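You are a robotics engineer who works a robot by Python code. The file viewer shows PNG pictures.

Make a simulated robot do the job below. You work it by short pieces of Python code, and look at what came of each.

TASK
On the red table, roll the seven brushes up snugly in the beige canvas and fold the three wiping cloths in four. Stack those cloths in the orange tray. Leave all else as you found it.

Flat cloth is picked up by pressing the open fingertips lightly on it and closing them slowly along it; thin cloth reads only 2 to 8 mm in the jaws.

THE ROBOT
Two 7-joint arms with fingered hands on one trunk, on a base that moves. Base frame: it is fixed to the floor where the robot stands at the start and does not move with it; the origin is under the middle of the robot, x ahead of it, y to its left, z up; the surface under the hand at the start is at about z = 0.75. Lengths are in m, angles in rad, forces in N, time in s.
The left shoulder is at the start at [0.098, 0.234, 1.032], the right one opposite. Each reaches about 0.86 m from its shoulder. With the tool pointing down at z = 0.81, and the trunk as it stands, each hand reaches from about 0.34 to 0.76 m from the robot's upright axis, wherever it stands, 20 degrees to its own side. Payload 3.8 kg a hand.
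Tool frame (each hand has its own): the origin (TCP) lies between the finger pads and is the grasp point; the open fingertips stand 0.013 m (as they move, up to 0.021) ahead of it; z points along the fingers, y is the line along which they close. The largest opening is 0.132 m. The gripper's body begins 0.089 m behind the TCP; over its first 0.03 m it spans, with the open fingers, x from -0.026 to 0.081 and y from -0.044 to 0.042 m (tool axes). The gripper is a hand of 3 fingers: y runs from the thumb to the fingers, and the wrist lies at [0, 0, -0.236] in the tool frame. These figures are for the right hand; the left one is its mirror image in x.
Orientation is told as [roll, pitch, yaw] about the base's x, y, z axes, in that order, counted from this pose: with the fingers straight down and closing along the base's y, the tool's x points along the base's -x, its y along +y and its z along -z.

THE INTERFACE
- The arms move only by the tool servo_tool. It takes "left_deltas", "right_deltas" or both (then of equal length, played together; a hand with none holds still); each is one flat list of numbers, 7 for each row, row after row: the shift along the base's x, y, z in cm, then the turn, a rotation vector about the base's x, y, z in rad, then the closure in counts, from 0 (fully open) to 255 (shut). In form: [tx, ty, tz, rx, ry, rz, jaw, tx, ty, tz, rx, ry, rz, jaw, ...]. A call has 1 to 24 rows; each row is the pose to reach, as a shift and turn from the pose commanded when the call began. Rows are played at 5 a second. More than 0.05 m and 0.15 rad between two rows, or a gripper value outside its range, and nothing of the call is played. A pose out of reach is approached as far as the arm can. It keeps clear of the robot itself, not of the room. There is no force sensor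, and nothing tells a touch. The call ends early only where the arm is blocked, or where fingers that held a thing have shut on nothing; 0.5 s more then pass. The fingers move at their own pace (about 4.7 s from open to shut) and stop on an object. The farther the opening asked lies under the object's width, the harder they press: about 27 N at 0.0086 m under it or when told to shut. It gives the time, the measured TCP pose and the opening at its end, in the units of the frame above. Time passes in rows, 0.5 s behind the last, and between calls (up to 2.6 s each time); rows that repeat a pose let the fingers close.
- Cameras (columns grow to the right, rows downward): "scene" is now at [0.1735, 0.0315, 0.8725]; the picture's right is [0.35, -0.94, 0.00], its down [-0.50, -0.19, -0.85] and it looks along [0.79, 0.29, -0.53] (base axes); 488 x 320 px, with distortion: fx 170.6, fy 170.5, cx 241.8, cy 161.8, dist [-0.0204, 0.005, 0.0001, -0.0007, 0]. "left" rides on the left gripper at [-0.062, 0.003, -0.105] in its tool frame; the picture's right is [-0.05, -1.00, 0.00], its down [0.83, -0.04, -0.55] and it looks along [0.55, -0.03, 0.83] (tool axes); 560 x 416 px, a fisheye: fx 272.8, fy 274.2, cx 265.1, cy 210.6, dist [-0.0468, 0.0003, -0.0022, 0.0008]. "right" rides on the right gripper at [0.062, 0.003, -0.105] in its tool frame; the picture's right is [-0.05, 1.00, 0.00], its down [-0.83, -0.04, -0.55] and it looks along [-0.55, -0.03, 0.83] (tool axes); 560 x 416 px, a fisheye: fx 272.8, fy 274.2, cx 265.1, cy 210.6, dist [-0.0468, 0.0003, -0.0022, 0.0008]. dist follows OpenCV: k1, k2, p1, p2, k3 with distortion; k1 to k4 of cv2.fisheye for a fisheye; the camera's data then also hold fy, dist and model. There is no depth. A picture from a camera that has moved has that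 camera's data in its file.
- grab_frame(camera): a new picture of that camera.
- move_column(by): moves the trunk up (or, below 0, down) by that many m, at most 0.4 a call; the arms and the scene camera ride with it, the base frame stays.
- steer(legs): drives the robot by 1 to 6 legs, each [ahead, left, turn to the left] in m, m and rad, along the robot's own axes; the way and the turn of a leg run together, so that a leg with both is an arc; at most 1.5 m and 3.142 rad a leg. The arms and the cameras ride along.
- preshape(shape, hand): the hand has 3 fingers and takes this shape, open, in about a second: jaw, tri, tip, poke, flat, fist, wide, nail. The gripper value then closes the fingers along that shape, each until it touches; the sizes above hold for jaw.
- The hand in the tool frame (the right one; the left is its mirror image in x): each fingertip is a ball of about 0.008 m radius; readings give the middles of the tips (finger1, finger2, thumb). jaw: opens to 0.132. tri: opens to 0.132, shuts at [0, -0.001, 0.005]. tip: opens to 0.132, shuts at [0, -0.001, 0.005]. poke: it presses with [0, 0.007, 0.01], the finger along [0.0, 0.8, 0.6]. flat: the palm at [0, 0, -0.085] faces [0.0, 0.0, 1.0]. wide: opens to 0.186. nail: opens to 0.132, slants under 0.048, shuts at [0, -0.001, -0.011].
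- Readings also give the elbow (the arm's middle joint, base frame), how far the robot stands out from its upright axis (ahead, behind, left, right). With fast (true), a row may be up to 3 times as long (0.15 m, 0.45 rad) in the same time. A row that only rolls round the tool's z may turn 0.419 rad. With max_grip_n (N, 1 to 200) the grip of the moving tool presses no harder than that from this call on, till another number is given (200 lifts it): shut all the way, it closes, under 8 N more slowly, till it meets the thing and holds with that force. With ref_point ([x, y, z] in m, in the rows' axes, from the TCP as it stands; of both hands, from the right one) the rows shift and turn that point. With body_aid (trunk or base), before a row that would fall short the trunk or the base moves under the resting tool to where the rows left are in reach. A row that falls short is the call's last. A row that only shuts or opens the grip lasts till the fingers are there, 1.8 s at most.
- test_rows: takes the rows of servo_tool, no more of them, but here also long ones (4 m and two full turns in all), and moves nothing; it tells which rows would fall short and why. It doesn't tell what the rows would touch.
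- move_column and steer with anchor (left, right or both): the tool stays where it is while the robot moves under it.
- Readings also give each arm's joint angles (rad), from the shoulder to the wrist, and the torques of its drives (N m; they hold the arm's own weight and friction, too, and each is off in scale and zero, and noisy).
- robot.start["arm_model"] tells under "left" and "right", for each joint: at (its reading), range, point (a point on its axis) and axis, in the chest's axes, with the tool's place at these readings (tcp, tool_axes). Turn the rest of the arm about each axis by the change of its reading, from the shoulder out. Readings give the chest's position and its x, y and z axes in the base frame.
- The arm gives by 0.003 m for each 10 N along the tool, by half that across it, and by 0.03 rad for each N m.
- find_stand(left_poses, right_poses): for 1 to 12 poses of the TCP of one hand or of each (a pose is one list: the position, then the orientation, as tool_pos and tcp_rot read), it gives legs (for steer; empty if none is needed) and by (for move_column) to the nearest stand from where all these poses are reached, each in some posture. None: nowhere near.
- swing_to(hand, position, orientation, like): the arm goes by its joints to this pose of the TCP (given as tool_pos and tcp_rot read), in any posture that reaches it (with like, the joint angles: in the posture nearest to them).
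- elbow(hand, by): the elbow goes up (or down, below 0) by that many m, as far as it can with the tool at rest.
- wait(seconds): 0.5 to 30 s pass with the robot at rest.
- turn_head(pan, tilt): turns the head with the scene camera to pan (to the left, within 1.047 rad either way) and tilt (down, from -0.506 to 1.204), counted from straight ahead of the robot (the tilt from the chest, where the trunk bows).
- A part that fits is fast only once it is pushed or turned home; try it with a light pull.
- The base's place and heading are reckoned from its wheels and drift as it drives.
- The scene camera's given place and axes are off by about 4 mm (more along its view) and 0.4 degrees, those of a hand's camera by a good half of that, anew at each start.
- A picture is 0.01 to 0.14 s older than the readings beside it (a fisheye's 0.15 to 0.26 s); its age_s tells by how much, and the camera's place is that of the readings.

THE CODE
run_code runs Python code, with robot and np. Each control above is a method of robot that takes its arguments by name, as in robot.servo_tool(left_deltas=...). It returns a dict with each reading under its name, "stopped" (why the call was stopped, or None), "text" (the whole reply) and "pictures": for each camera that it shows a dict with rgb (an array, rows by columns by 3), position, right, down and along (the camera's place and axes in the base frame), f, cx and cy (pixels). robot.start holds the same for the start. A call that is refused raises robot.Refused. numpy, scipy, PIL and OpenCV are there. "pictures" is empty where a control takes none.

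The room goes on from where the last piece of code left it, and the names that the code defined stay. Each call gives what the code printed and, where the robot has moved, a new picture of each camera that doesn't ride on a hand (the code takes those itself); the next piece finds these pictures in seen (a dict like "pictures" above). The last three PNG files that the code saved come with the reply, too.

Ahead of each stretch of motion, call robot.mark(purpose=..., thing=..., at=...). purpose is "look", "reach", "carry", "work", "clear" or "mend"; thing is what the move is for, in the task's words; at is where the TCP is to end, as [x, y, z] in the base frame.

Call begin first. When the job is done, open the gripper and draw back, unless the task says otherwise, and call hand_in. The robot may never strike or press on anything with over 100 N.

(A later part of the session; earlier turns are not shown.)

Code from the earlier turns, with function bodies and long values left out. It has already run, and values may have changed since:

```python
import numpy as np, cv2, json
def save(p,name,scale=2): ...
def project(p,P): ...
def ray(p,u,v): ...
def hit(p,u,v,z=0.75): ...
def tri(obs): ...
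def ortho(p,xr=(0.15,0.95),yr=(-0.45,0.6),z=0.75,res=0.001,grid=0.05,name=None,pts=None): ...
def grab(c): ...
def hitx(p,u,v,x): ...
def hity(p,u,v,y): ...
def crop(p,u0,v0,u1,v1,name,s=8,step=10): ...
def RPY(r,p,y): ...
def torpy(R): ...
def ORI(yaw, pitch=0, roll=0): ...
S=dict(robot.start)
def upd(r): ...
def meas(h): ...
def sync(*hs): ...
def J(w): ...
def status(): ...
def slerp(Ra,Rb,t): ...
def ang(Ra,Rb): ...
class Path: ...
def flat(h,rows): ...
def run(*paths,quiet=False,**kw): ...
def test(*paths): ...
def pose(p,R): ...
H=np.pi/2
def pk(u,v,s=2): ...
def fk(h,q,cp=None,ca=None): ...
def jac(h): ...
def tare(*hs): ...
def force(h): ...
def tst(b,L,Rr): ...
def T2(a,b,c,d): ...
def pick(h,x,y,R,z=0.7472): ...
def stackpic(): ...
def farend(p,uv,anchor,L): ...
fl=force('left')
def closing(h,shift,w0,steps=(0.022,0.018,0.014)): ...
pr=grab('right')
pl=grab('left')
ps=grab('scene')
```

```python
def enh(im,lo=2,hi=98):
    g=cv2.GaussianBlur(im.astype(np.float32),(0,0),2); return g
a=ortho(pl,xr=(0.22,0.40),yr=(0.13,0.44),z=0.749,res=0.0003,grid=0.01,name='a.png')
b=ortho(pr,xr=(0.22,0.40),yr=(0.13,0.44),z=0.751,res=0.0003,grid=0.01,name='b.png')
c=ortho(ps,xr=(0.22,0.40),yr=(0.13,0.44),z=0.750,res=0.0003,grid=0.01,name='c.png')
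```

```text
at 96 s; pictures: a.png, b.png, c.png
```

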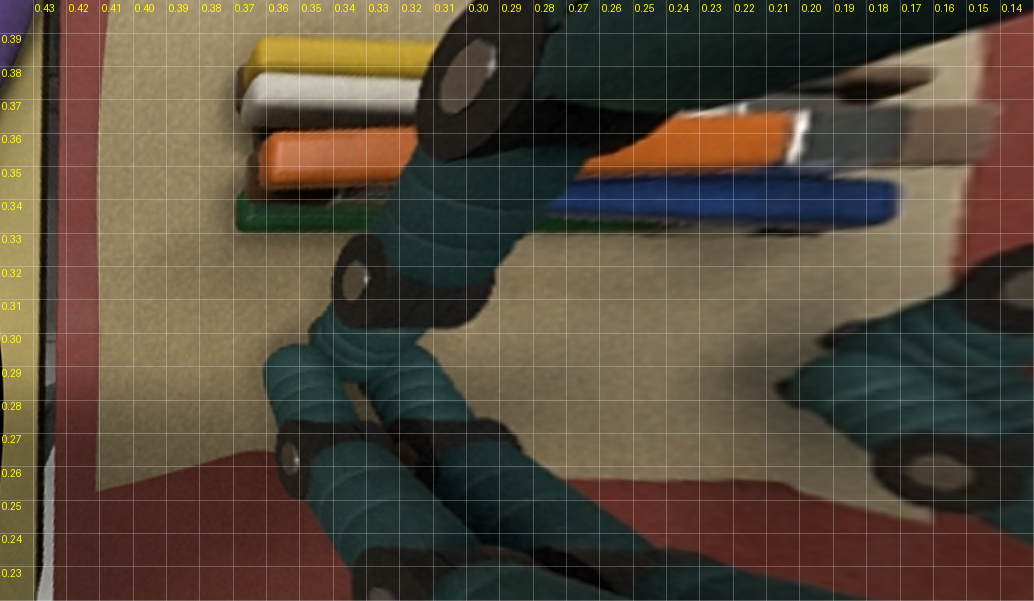

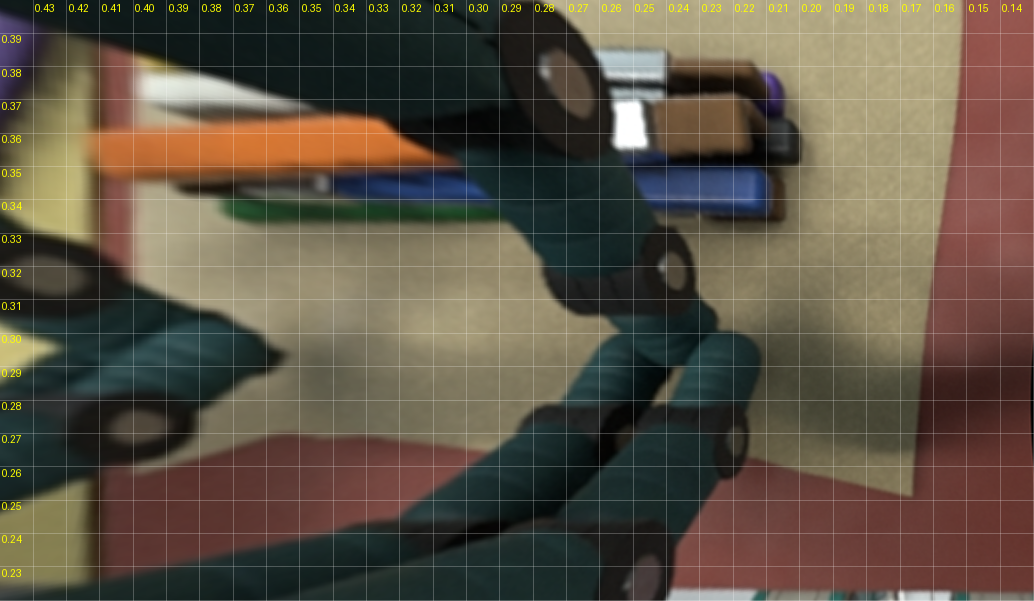

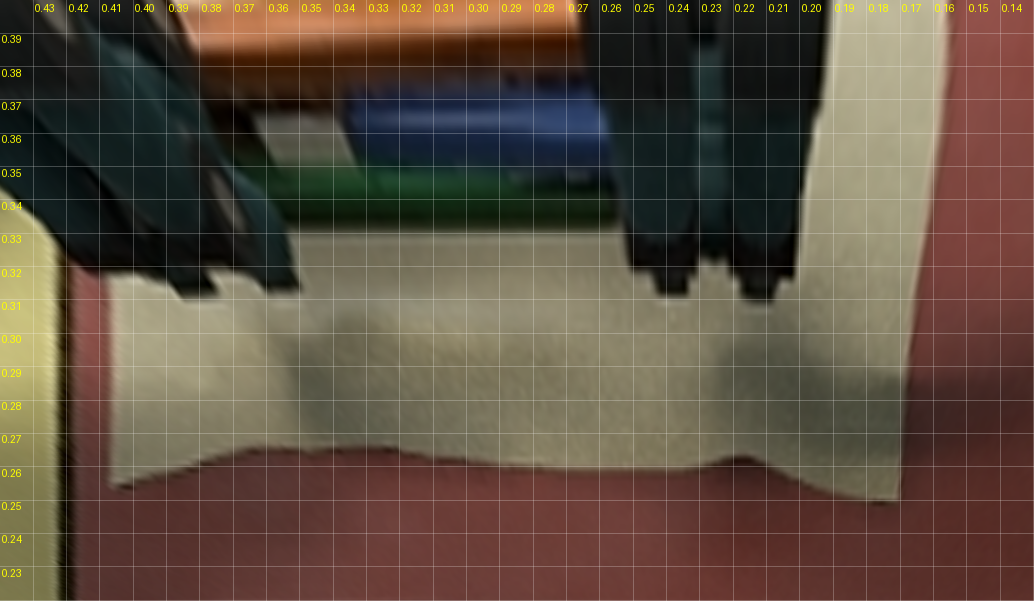

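```python
robot.mark(purpose="mend",thing="beige canvas",at=[0.279,0.22,0.762])
PL=Path('left').to([0.275,0.35,0.780],j=J(0.055),n=9,jnow=True).to([0.275,0.35,0.765],n=3).to([0.275,0.35,0.7595],n=2)
PR=Path('right').to([0.279,0.22,0.782],j=J(0.055),n=9,jnow=True).to([0.279,0.22,0.767],n=3).to([0.279,0.22,0.762],n=2)
run(PL,PR,max_grip_n=200); print(force('left').round(1),force('right').round(1),S['left_fingertips'],S['right_fingertips'])
pr=grab('right'); pl=grab('left'); save(pr,'r.png');save(pl,'l.png')
```

```text
left pos [0.2741 0.351  0.7611] err [-0.9  1.   1.6] z [-0.   -0.03 -1.  ] y [-1. -0.  0.] w 0.0553 q [ 1.92  1.2  -1.4   2.36 -1.63  1.38  1.6 ] elb [0.2529, 0.6519, 1.048]
right pos [0.2787 0.2207 0.7637] err [-0.3  0.7  1.7] z [-0.    0.03 -1.  ] y [-1. -0. -0.] w 0.0547 q [ 2.04  0.74 -1.42  2.09 -1.62  1.42  1.81] elb [0.319, -0.0809, 1.0359]
t 99.3 base [-0.0994, 0.2149, 0.002] chest [-0.0466, 0.215, 1.0267] stopped None
[-1.   0.3  5.1] [-0.2 -1.8  4.2] [[-0.0118, 0.0345, 0.005], [0.0119, 0.0364, 0.0044], [0.0002, -0.037, 0.004]] [[0.0122, 0.0352, 0.0061], [-0.0119, 0.0353, 0.0058], [-0.0002, -0.0352, 0.0033]]
at 99 s; pictures: scene, r.png, l.png
```

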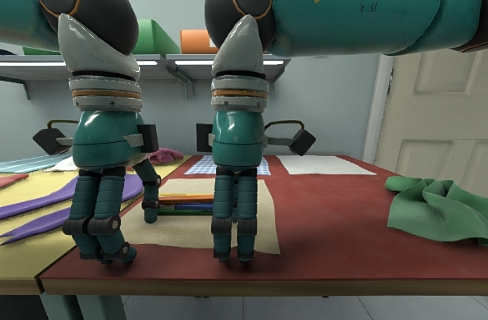

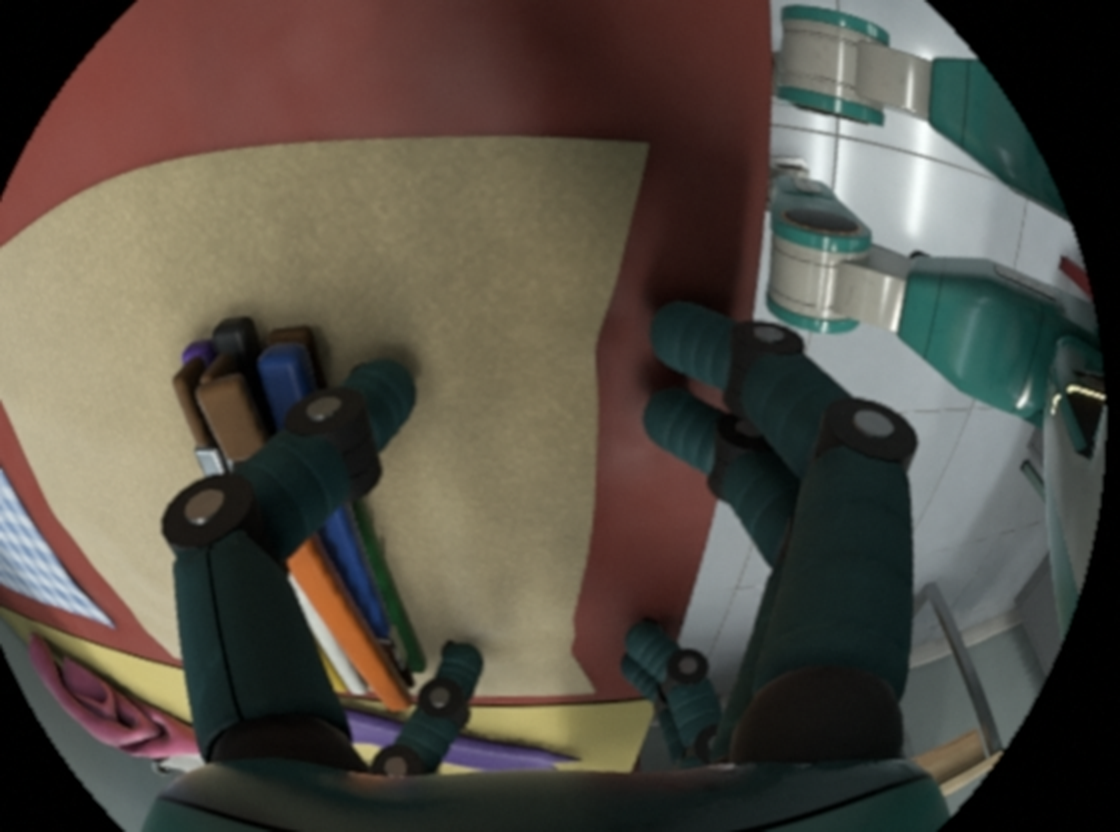

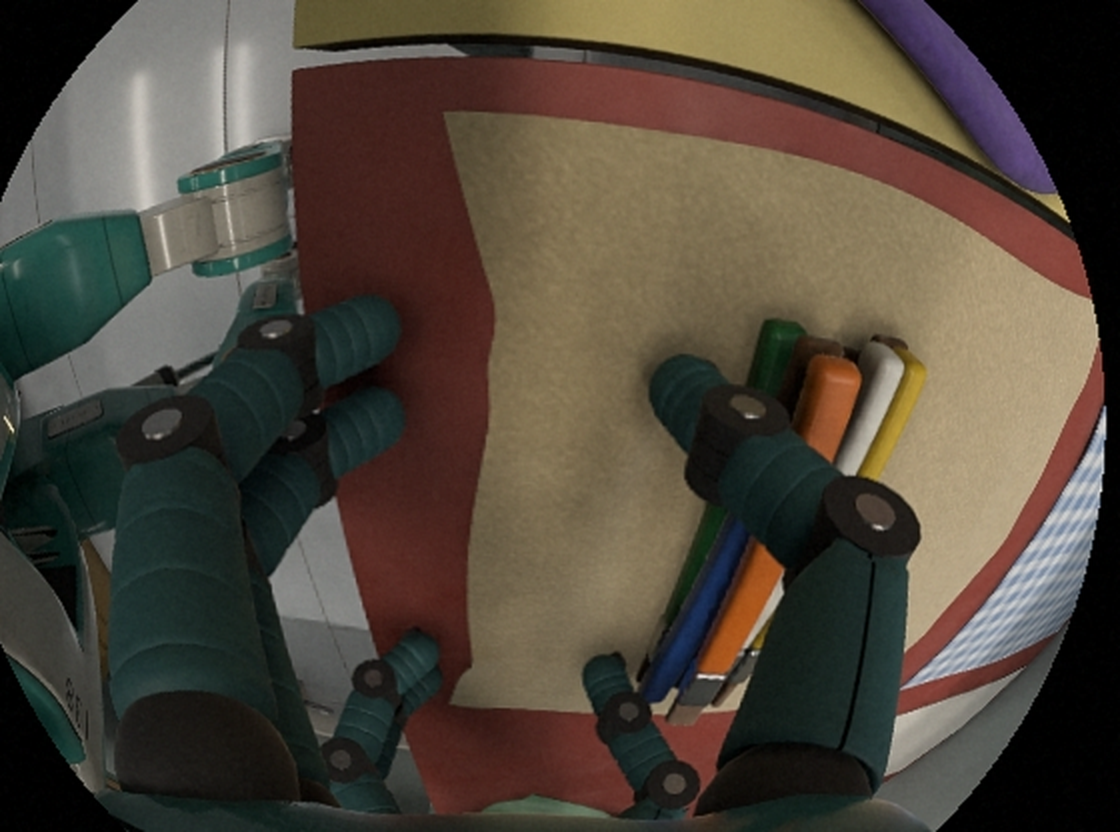

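```python
def closeto(h,w0,w1,shift,step=0.004):
    P=Path(h); n=int(round((w0-w1)/step)); P.to(d=shift,j=J(w1),n=n); return P
run(closeto('left',0.055,0.019,[0.014,0,0]),closeto('right',0.055,0.019,[0.014,0,0])); print(force('left').round(1),force('right').round(1),S['left_fingertips'],S['right_fingertips'])
pr=grab('right'); pl=grab('left'); save(pr,'r.png');save(pl,'l.png'); ps=grab('scene'); crop(ps,60,170,310,270,'a.png',s=6)
```

```text
left pos [0.289  0.3503 0.7605] err [-0.   0.3  1. ] z [ 0.   -0.03 -1.  ] y [-1. -0. -0.] w 0.0193 q [ 1.91  1.2  -1.4   2.31 -1.62  1.38  1.55] elb [0.2539, 0.65, 1.046]
right pos [0.2933 0.2208 0.7632] err [0.3 0.8 1.2] z [ 0.    0.03 -1.  ] y [-1. -0. -0.] w 0.0198 q [ 2.03  0.74 -1.42  2.05 -1.61  1.42  1.76] elb [0.3191, -0.0829, 1.035]
t 101.6 base [-0.0994, 0.2149, 0.002] chest [-0.0464, 0.2151, 1.0267] stopped None
[ 0.1 -1.5 -0.4] [ 1.5  1.6 -1.1] [[-0.0125, 0.0162, 0.0037], [0.0123, 0.0155, 0.0045], [-0.0001, -0.0187, 0.0033]] [[0.0119, 0.0158, 0.0037], [-0.0122, 0.0168, 0.0053], [0.0004, -0.0172, 0.0026]]
at 102 s; pictures: scene, r.png, l.png, a.png
```

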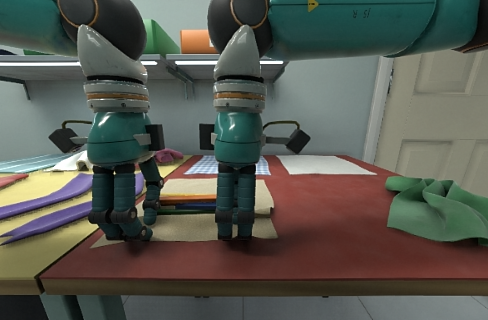

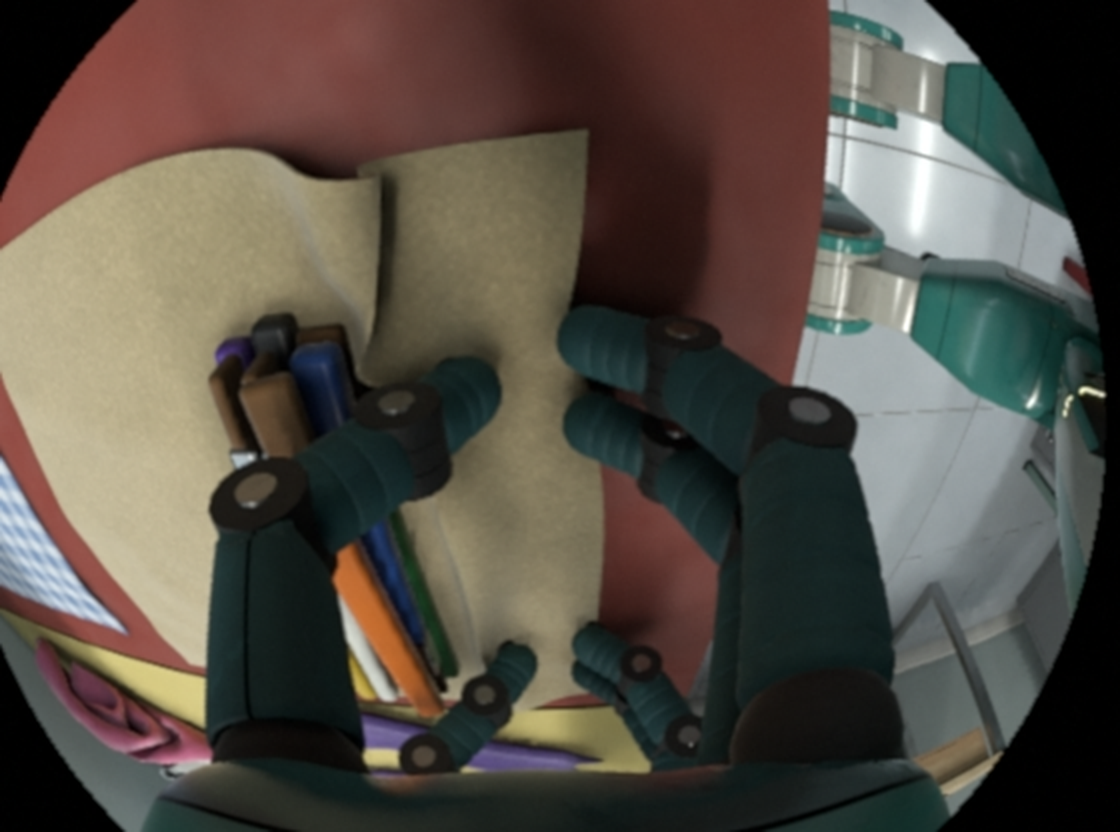

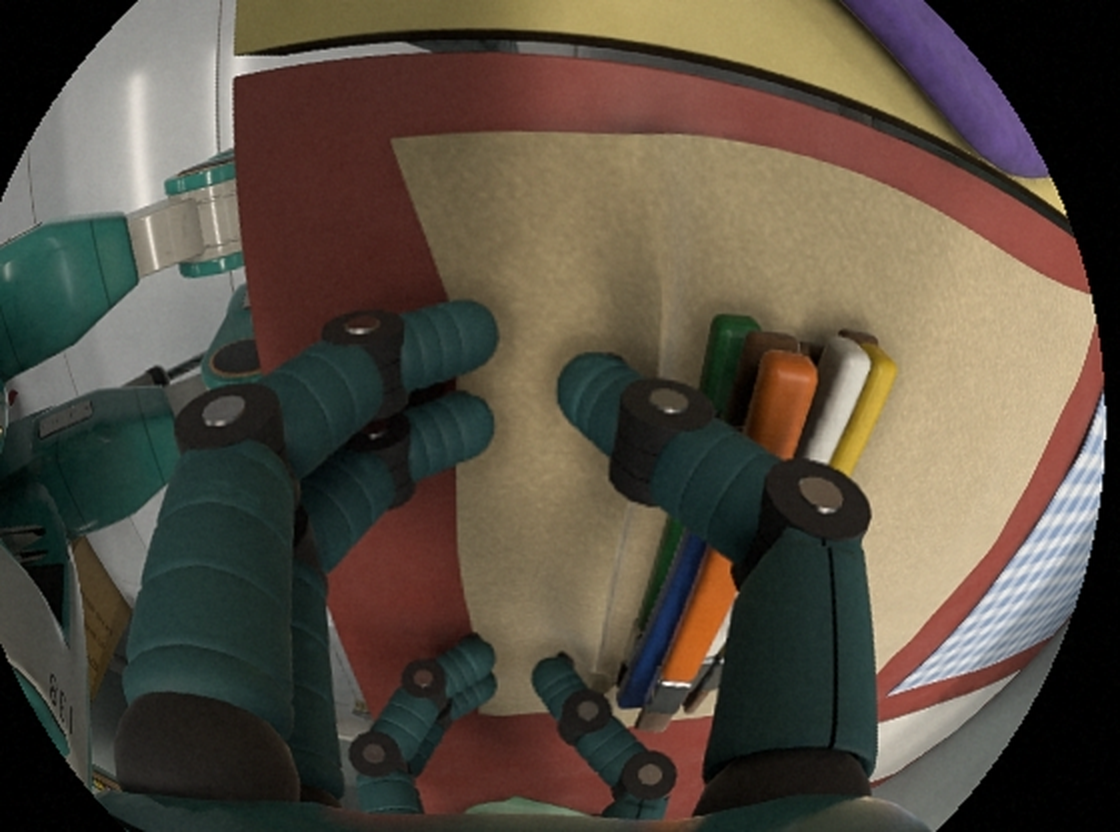

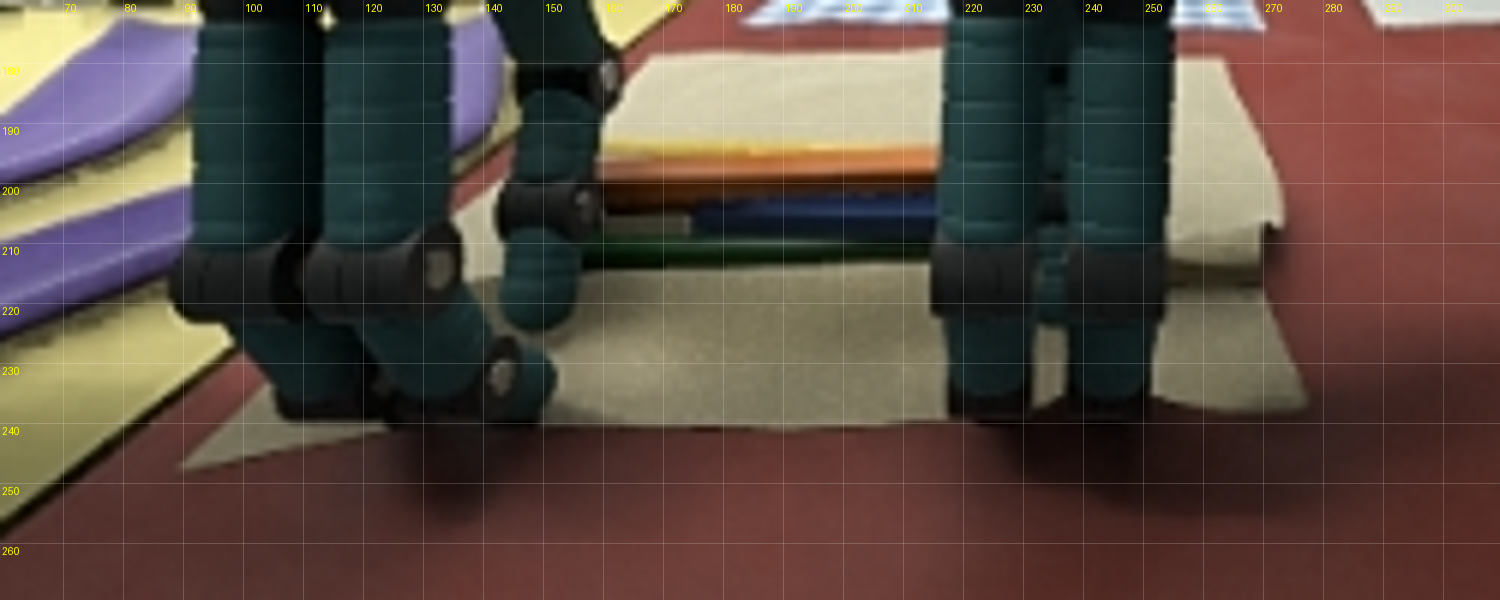

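```python
def rep(h,x,y,z,roll):
    P=Path(h).to(d=[0,0,0.008],n=1).to([x,y,z+0.012],ORI(H,0.05,roll),j=J(0.035),n=4,jnow=True).to([x,y,z],n=3); return P
run(rep('left',0.285,0.35,0.7585,-0.03),rep('right',0.290,0.22,0.761,0.03)); print(force('left').round(1),force('right').round(1),S['left_fingertips'],S['right_fingertips'])
def cl(h,roll):
    P=Path(h); P.to(R=ORI(H,0.09,roll),j=J(0.015),n=5); return P
run(cl('left',-0.03),cl('right',0.03)); print(force('left').round(1),force('right').round(1),S['left_fingertips'],S['right_fingertips'])
pr=grab('right'); pl=grab('left'); save(pr,'r.png');save(pl,'l.png'); ps=grab('scene'); crop(ps,60,170,310,270,'a.png',s=6)
```

```text
left pos [0.285  0.3505 0.7619] err [0.  0.5 3.4] z [-0.05 -0.03 -1.  ] y [-1.    0.01  0.04] w 0.0353 q [ 1.92  1.19 -1.41  2.28 -1.57  1.38  1.52] elb [0.2551, 0.6489, 1.049]
right pos [0.2901 0.2209 0.7646] err [0.1 0.9 3.6] z [-0.05  0.03 -1.  ] y [-1.    0.    0.05] w 0.0342 q [ 2.03  0.74 -1.42  2.02 -1.56  1.41  1.72] elb [0.3182, -0.0829, 1.0369]
t 103.4 base [-0.0993, 0.2149, 0.002] chest [-0.0472, 0.2149, 1.0279] stopped None
[1.1 0.9 5.4] [ 1.8 -2.9  7.9] [[-0.0127, 0.0264, 0.0044], [0.0118, 0.0248, 0.005], [0.0008, -0.0262, 0.0038]] [[0.0125, 0.026, 0.0051], [-0.0127, 0.0254, 0.0064], [-0.0003, -0.0256, 0.0041]]
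left pos [0.284  0.3502 0.7609] err [-1.   0.2  2.4] z [-0.09 -0.03 -1.  ] y [-1.    0.    0.09] w 0.0137 q [ 1.92  1.18 -1.41  2.25 -1.53  1.38  1.48] elb [0.256, 0.6469, 1.0472]
right pos [0.289  0.2211 0.7617] err [-1.   1.1  0.7] z [-0.08  0.03 -1.  ] y [-1.    0.    0.08] w 0.0068 q [ 2.02  0.74 -1.42  1.99 -1.52  1.41  1.69] elb [0.318, -0.0829, 1.0331]
t 104.9 base [-0.0994, 0.2149, 0.002] chest [-0.0471, 0.215, 1.0277] stopped None
[-1.8 -0.2  1.4] [ 0.4 -0.6 -0.2] [[-0.0115, 0.0155, 0.0039], [0.0124, 0.0152, 0.0044], [-0.0001, -0.0129, 0.0026]] [[0.0118, 0.0079, 0.0039], [-0.0117, 0.0076, 0.0024], [-0.0002, -0.0057, 0.0012]]
at 105 s; pictures: scene, r.png, l.png, a.png
```

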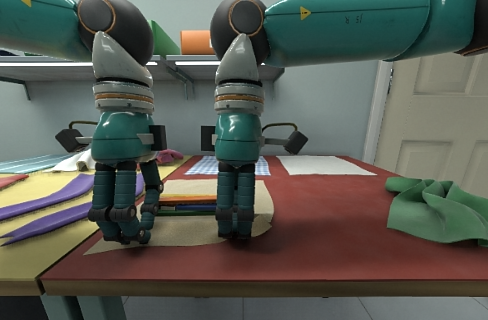

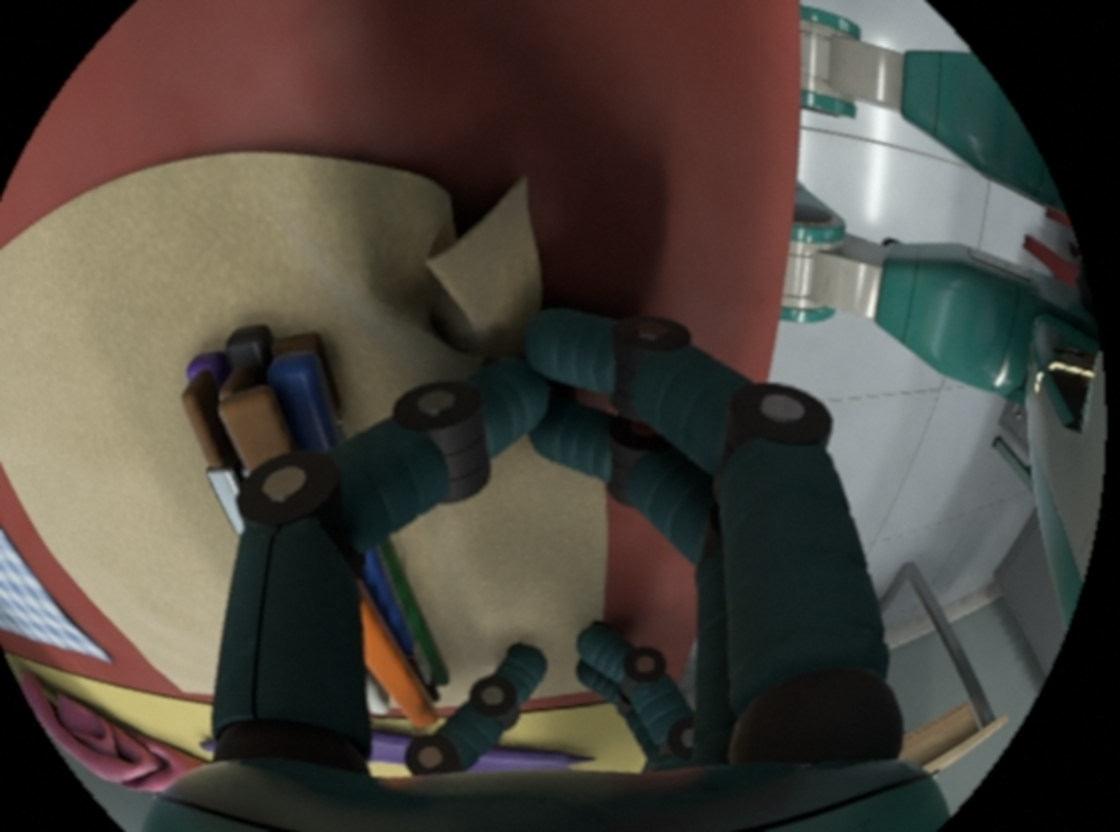

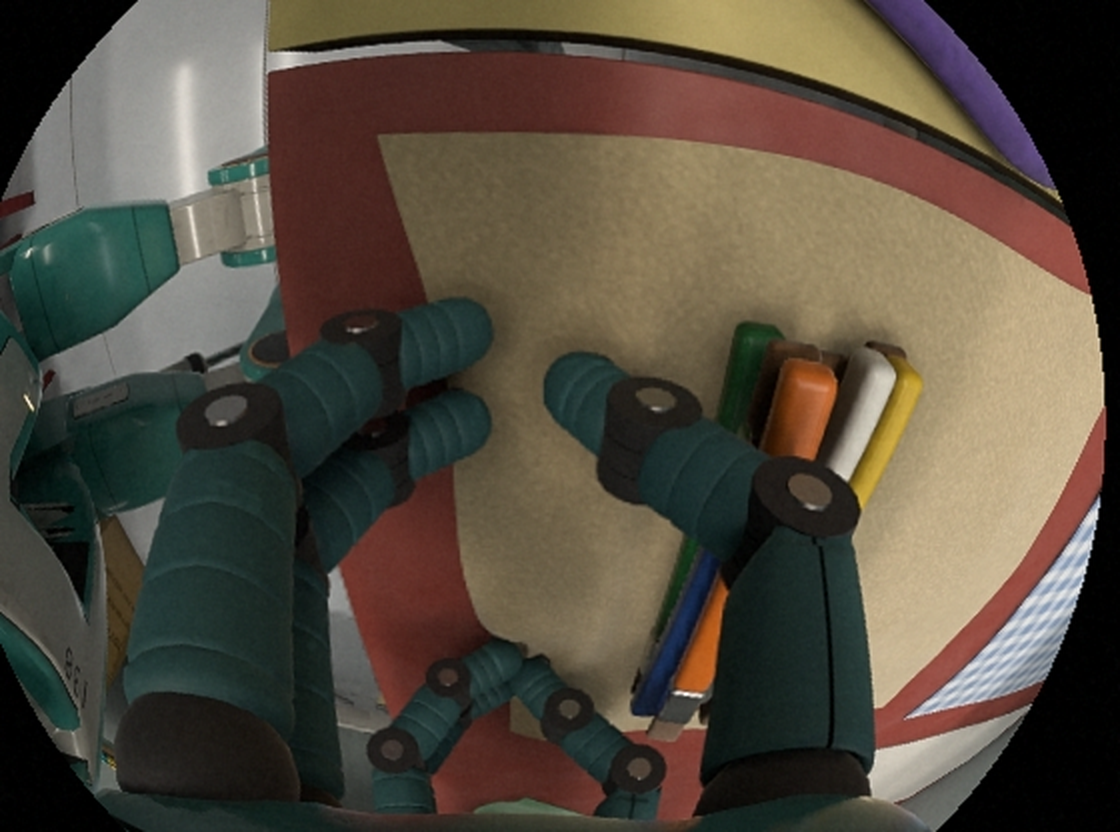

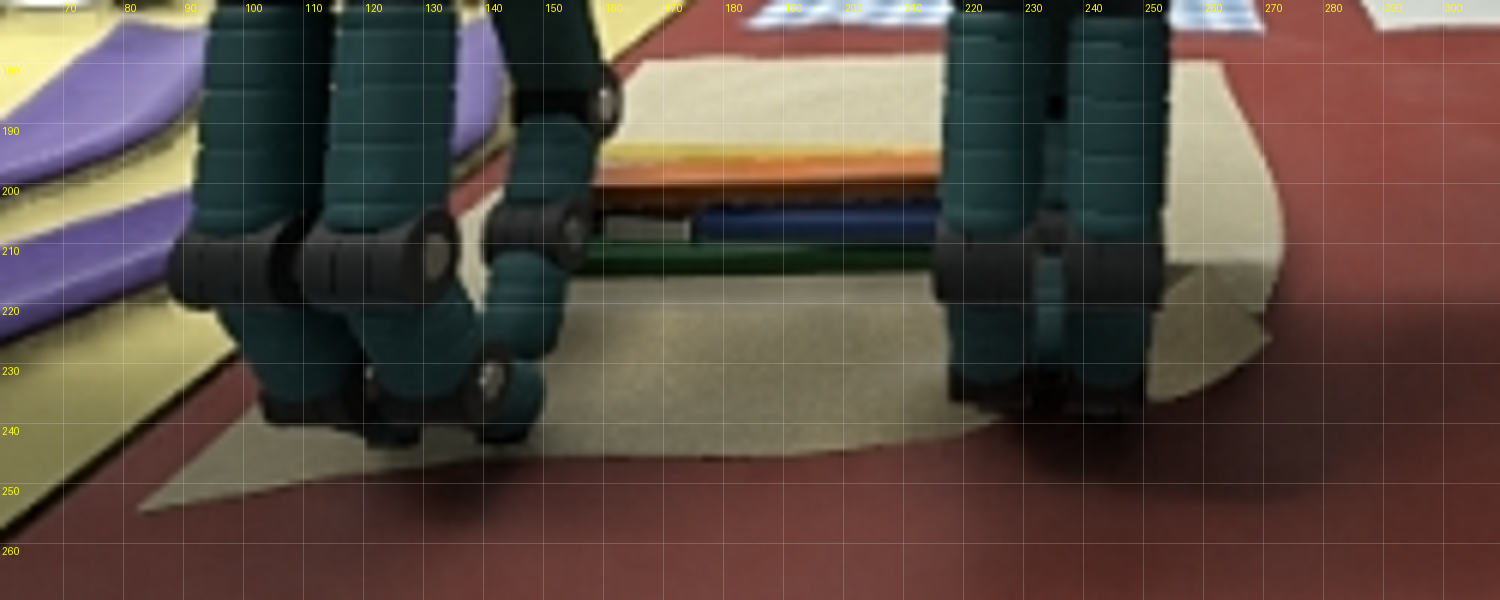

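```python
crop(pl,190,305,310,385,'a.png',s=11)
crop(pr,215,295,345,375,'b.png',s=10)
crop(pr,190,70,330,240,'c.png',s=6)
```

```text
at 105 s; pictures: a.png, b.png, c.png
```

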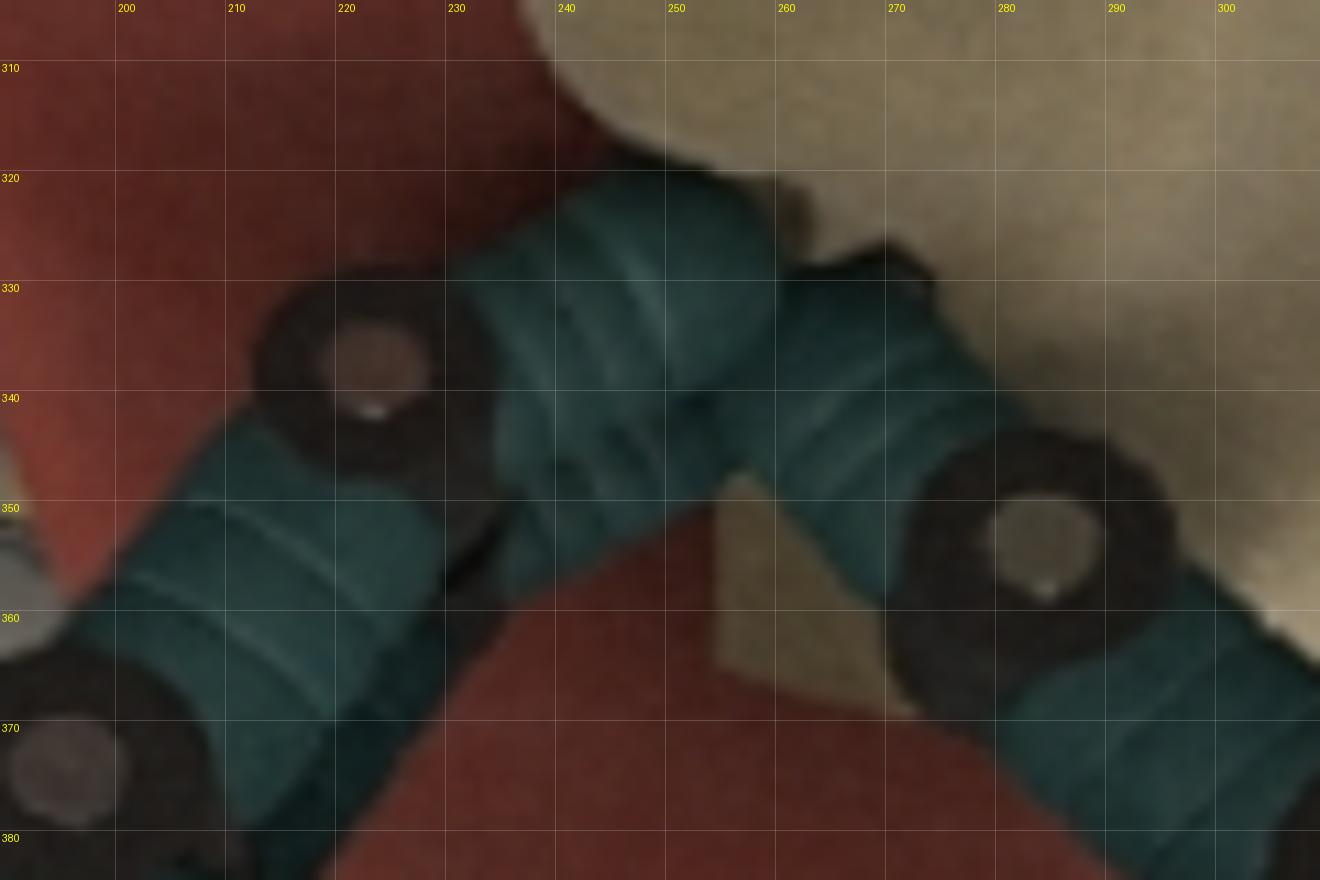

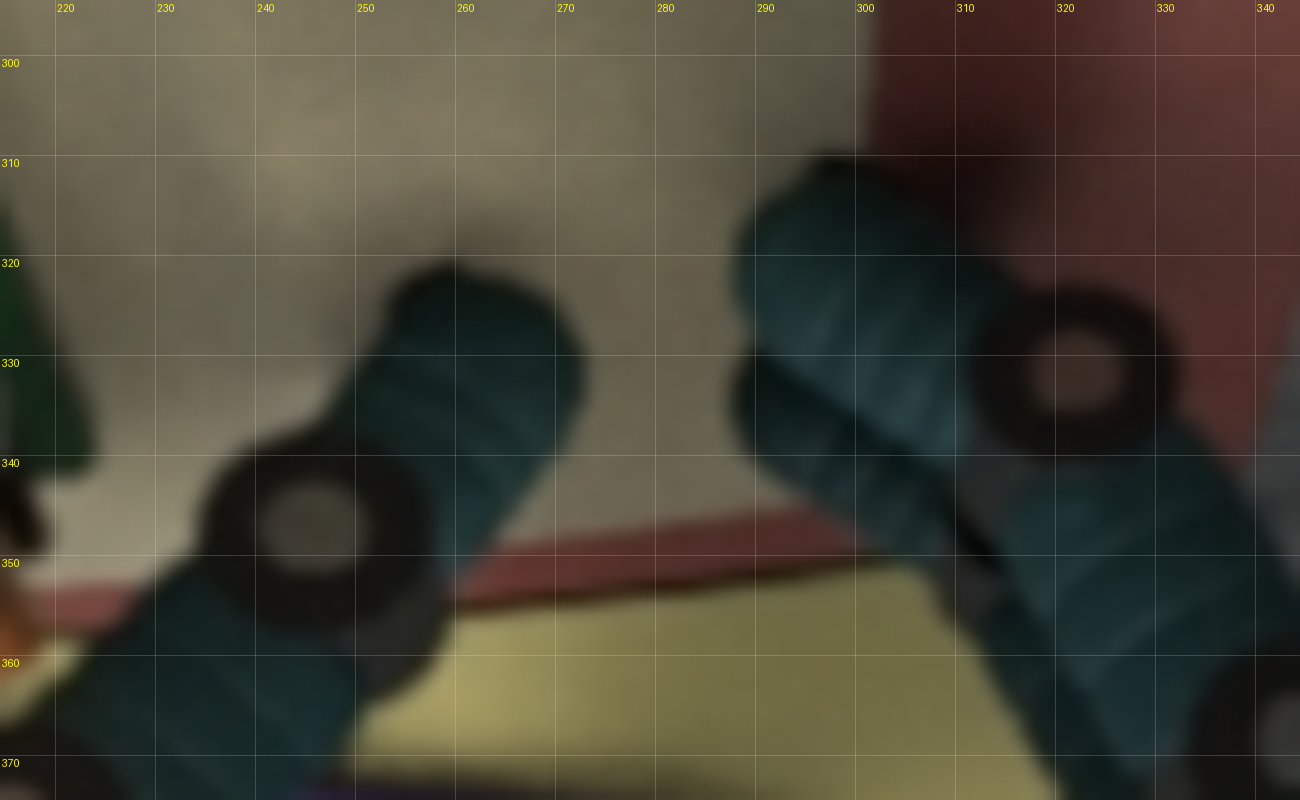

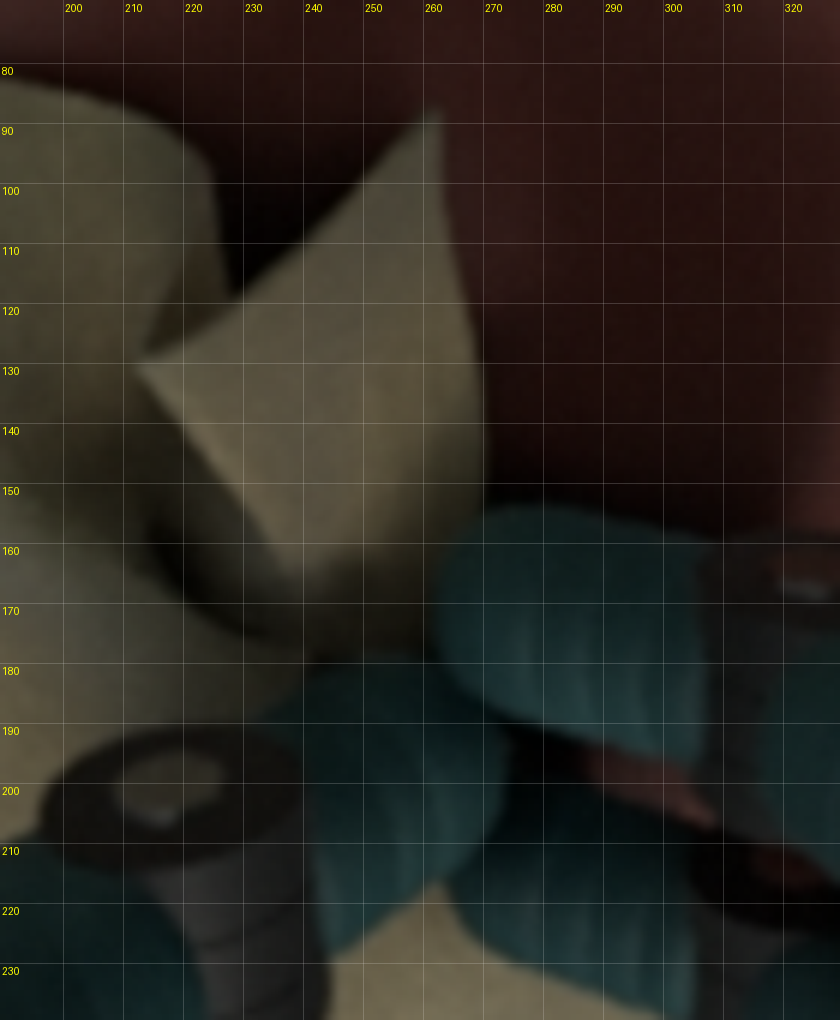

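```python
PL=Path('left').to(d=[0,0,0.008],n=1).to([0.278,0.35,0.770],ORI(H,0.025,-0.03),j=J(0.051),n=7,jnow=True).to([0.278,0.35,0.7582],n=3)
PL.to(d=[0.008,0,0],R=ORI(H,0.05,-0.03),j=J(0.015),n=9)
PR=Path('right').hold(4,j=255)
run(PL,PR,max_grip_n=20); print(S['left_fingertips'],S['right_fingertips'])
pr=grab('right'); pl=grab('left'); save(pr,'r.png');save(pl,'l.png'); crop(pr,215,295,345,375,'b.png',s=8)
```

```text
left pos [0.2855 0.3505 0.7582] err [-0.5  0.5  0. ] z [-0.05 -0.03 -1.  ] y [-1.    0.    0.05] w 0.0124 q [ 1.9   1.19 -1.4   2.28 -1.58  1.38  1.52] elb [0.2552, 0.649, 1.045]
right pos [0.2901 0.2208 0.7613] err [0.1 0.8 0.3] z [-0.08  0.03 -1.  ] y [-1.    0.    0.08] w 0.0 q [ 2.02  0.74 -1.42  1.99 -1.53  1.41  1.69] elb [0.318, -0.0829, 1.0331]
t 109.5 base [-0.0994, 0.2149, 0.002] chest [-0.0467, 0.215, 1.0277] stopped None
[[-0.0117, 0.0076, 0.0022], [0.0121, 0.007, 0.0015], [-0.0003, -0.004, -0.0009]] [[0.0127, 0.0014, 0.0028], [-0.0121, 0.0024, 0.0024], [0.0, 0.0002, 0.0004]]
at 110 s; pictures: scene, r.png, l.png, b.png
```

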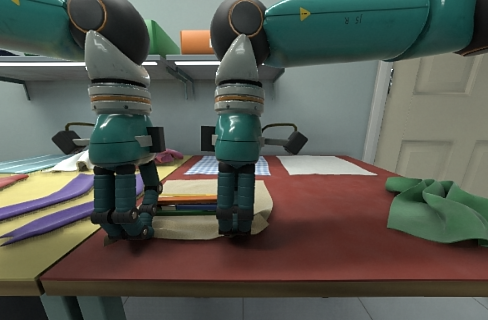

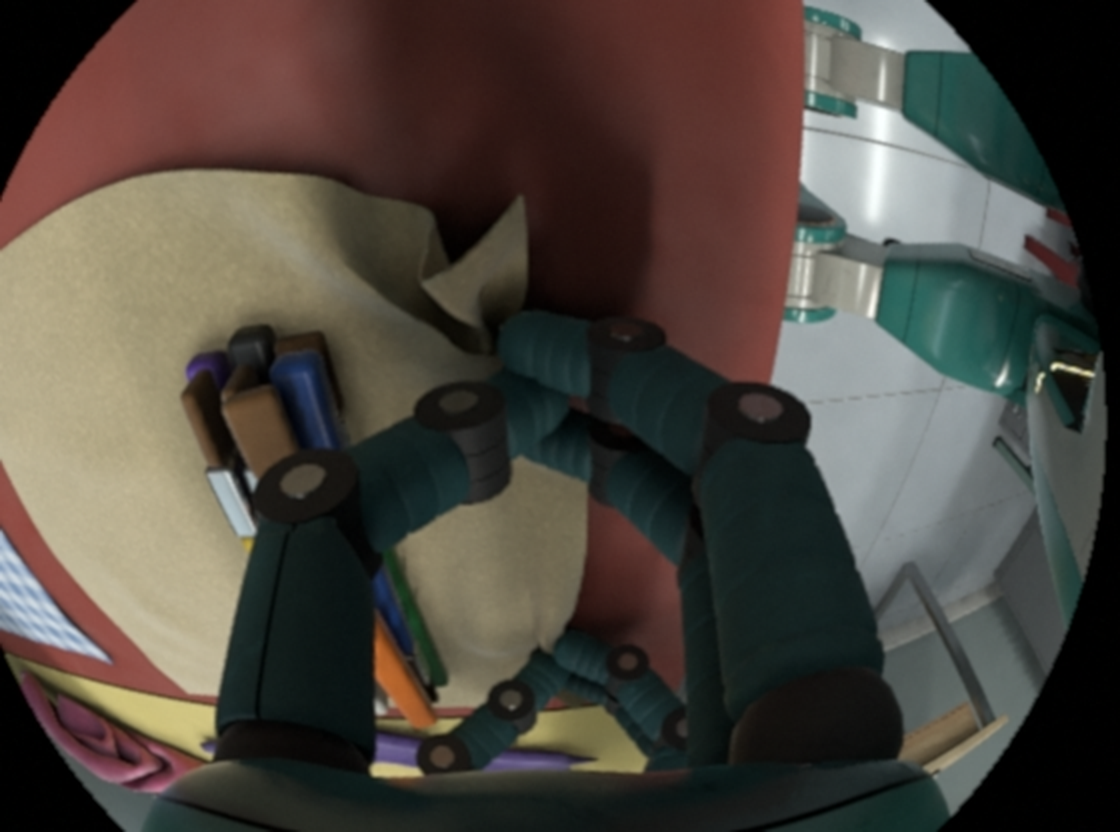

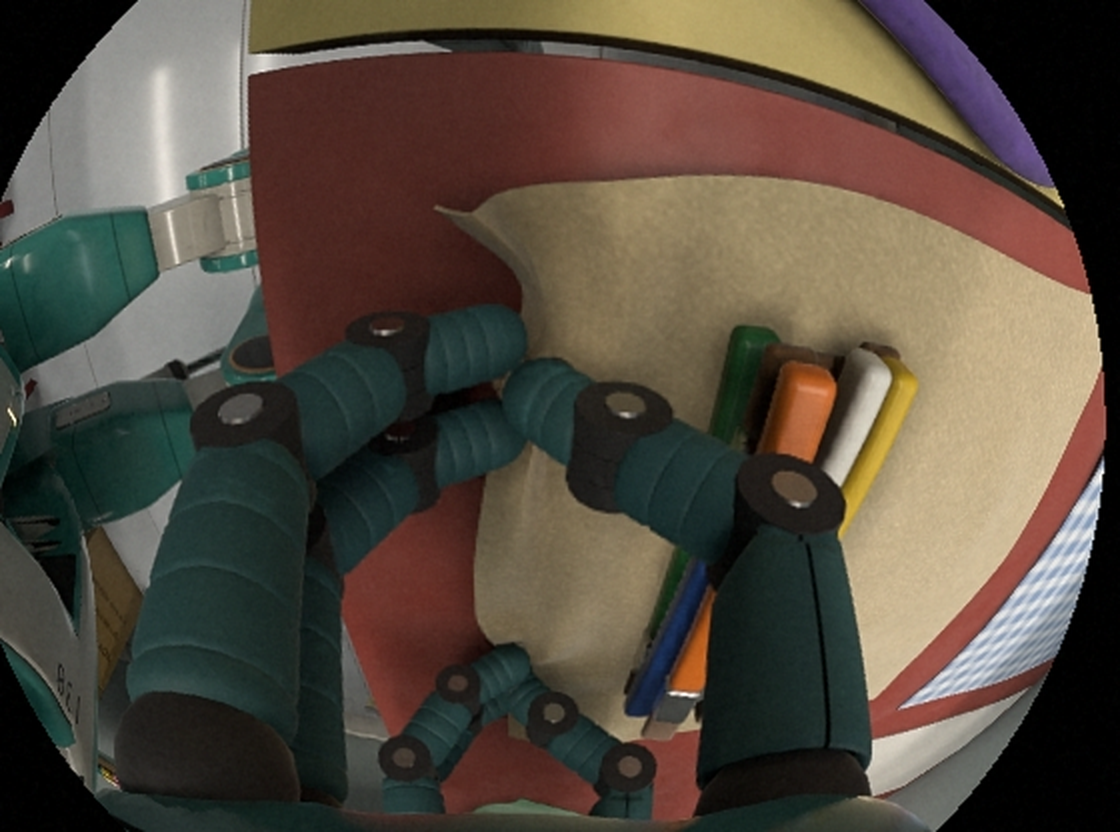

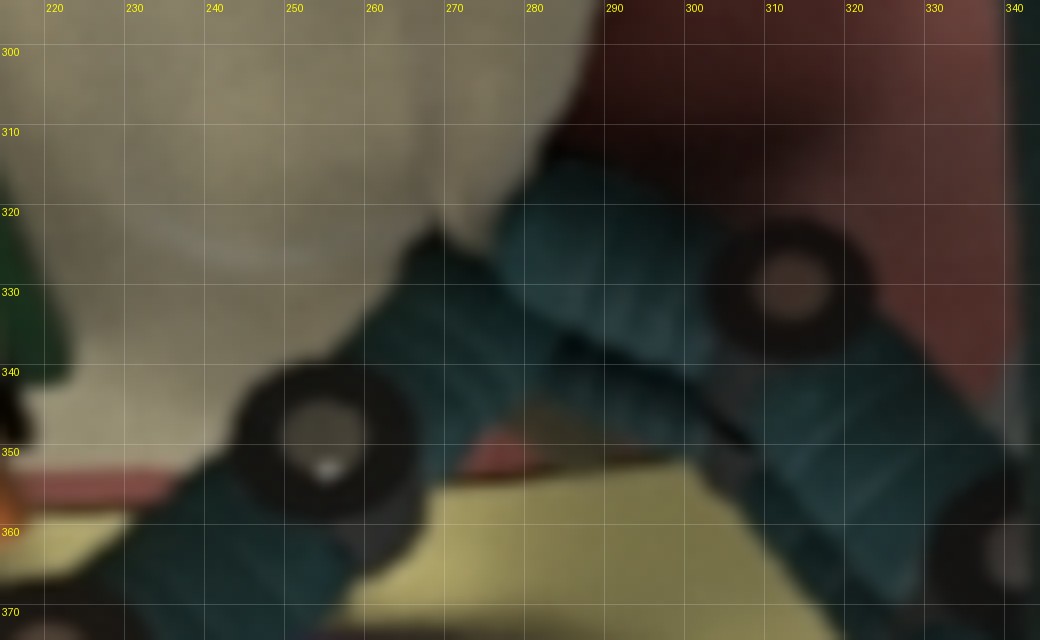

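```python
run(Path('left').hold(3,j=255),max_grip_n=20,quiet=True); print(S['left_fingertips'],S['left_width'])
robot.mark(purpose="work",thing="beige canvas",at=[0.297,0.22,0.785])
run(Path('left').to(d=[0.006,0,0.024],n=4),Path('right').to(d=[0.006,0,0.024],n=4)); print(S['left_fingertips'],S['right_fingertips'])
pr=grab('right'); pl=grab('left'); save(pr,'r.png');save(pl,'l.png'); ps=grab('scene'); crop(ps,60,170,310,270,'a.png',s=6)
```

```text
[[-0.012, 0.0071, 0.003], [0.0111, 0.0056, 0.0032], [-0.0003, -0.0045, 0.0009]] 0.0029
STOPPED stopped in row 4 (right hand): the held thing left the tool; the commanded pose is now the measured one
time: 112.7
left_tool_pos: [0.2917, 0.3507, 0.7828]
left_tcp_rot: [0.045, 0.028, 1.571]
left_width: 0.0029
left_shape: jaw
left_fingertips: [[-0.0121, 0.0056, 0.0035], [0.0117, 0.005, 0.0029], [-0.0003, -0.0045, 0.0009]]
left_joint angles: [1.944, 1.206, -1.363, 2.269, -1.513, 1.415, 1.496]
left_joint torques: [11.8, 3.24, 6.24, -0.06, -0.01, 0.02, -0.03]
left_elbow: [0.2531, 0.65, 1.0571]
right_tool_pos: [0.2959, 0.2208, 0.7849]
right_tcp_rot: [0.085, -0.031, 1.566]
right_width: 0.0
right_shape: jaw
right_fingertips: [[0.0123, 0.0022, 0.0028], [-0.0122, 0.0036, 0.0038], [0.0001, -0.0019, 0.0001]]
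right_joint angles: [2.054, 0.752, -1.381, 1.976, -1.475, 1.445, 1.672]
right_joint torques: [13.71, 2.68, 5.64, -0.48, -0.18, -0.21, -0.24]
right_elbow: [0.3179, -0.0849, 1.046]
left joints allow a turn about the tool's z of: [4.363, -1.396]
right joints allow a turn about the tool's z of: [1.396, -4.538]
trunk travel left (down, up): [-0.328, 0.154]
robot x, y, heading: [-0.0994, 0.2149, 0.002]
stands out: [0.48, 0.28, 0.5, 0.36]
chest position: [-0.0466, 0.2151, 1.0278]
chest axes: [[0.8595, 0.0016, -0.5112], [-0.0018, 1.0, 0.0], [0.5112, 0.0009, 0.8595]]
head pan, tilt: [-0.002, 0.25]
stopped in row 4 (right hand): the held thing left the tool; the commanded pose is now the measured one
Traceback (most recent call last):
  File "code45", line 4, in <module>
    run(Path('left').to(d=[0.006,0,0.024],n=4),Path('right').to(d=[0.006,0,0.024],n=4)); print(S['left_fingertips'],S['right_fingertips'])
    ~~~^^^^^^^^^^^^^^^^^^^^^^^^^^^^^^^^^^^^^^^^^^^^^^^^^^^^^^^^^^^^^^^^^^^^^^^^^^^^^^^^
  File "code6", line 58, in run
    raise RuntimeError('stopped')
RuntimeError: stopped
at 113 s; pictures: scene
```

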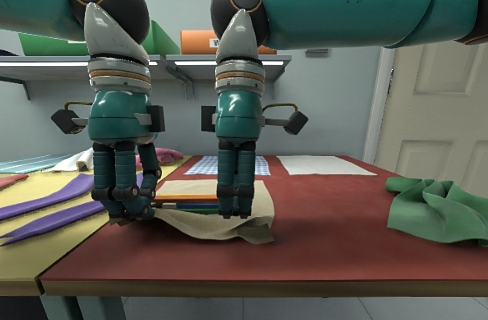

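```python
def look(scrop=None,s=6):
    global pr,pl,ps
    pr=grab('right'); pl=grab('left'); ps=grab('scene'); save(pr,'r.png');save(pl,'l.png')
    if scrop: crop(ps,*scrop,'a.png',s=s)
look((60,170,310,270))
```

```text
at 113 s; pictures: r.png, l.png, a.png
```

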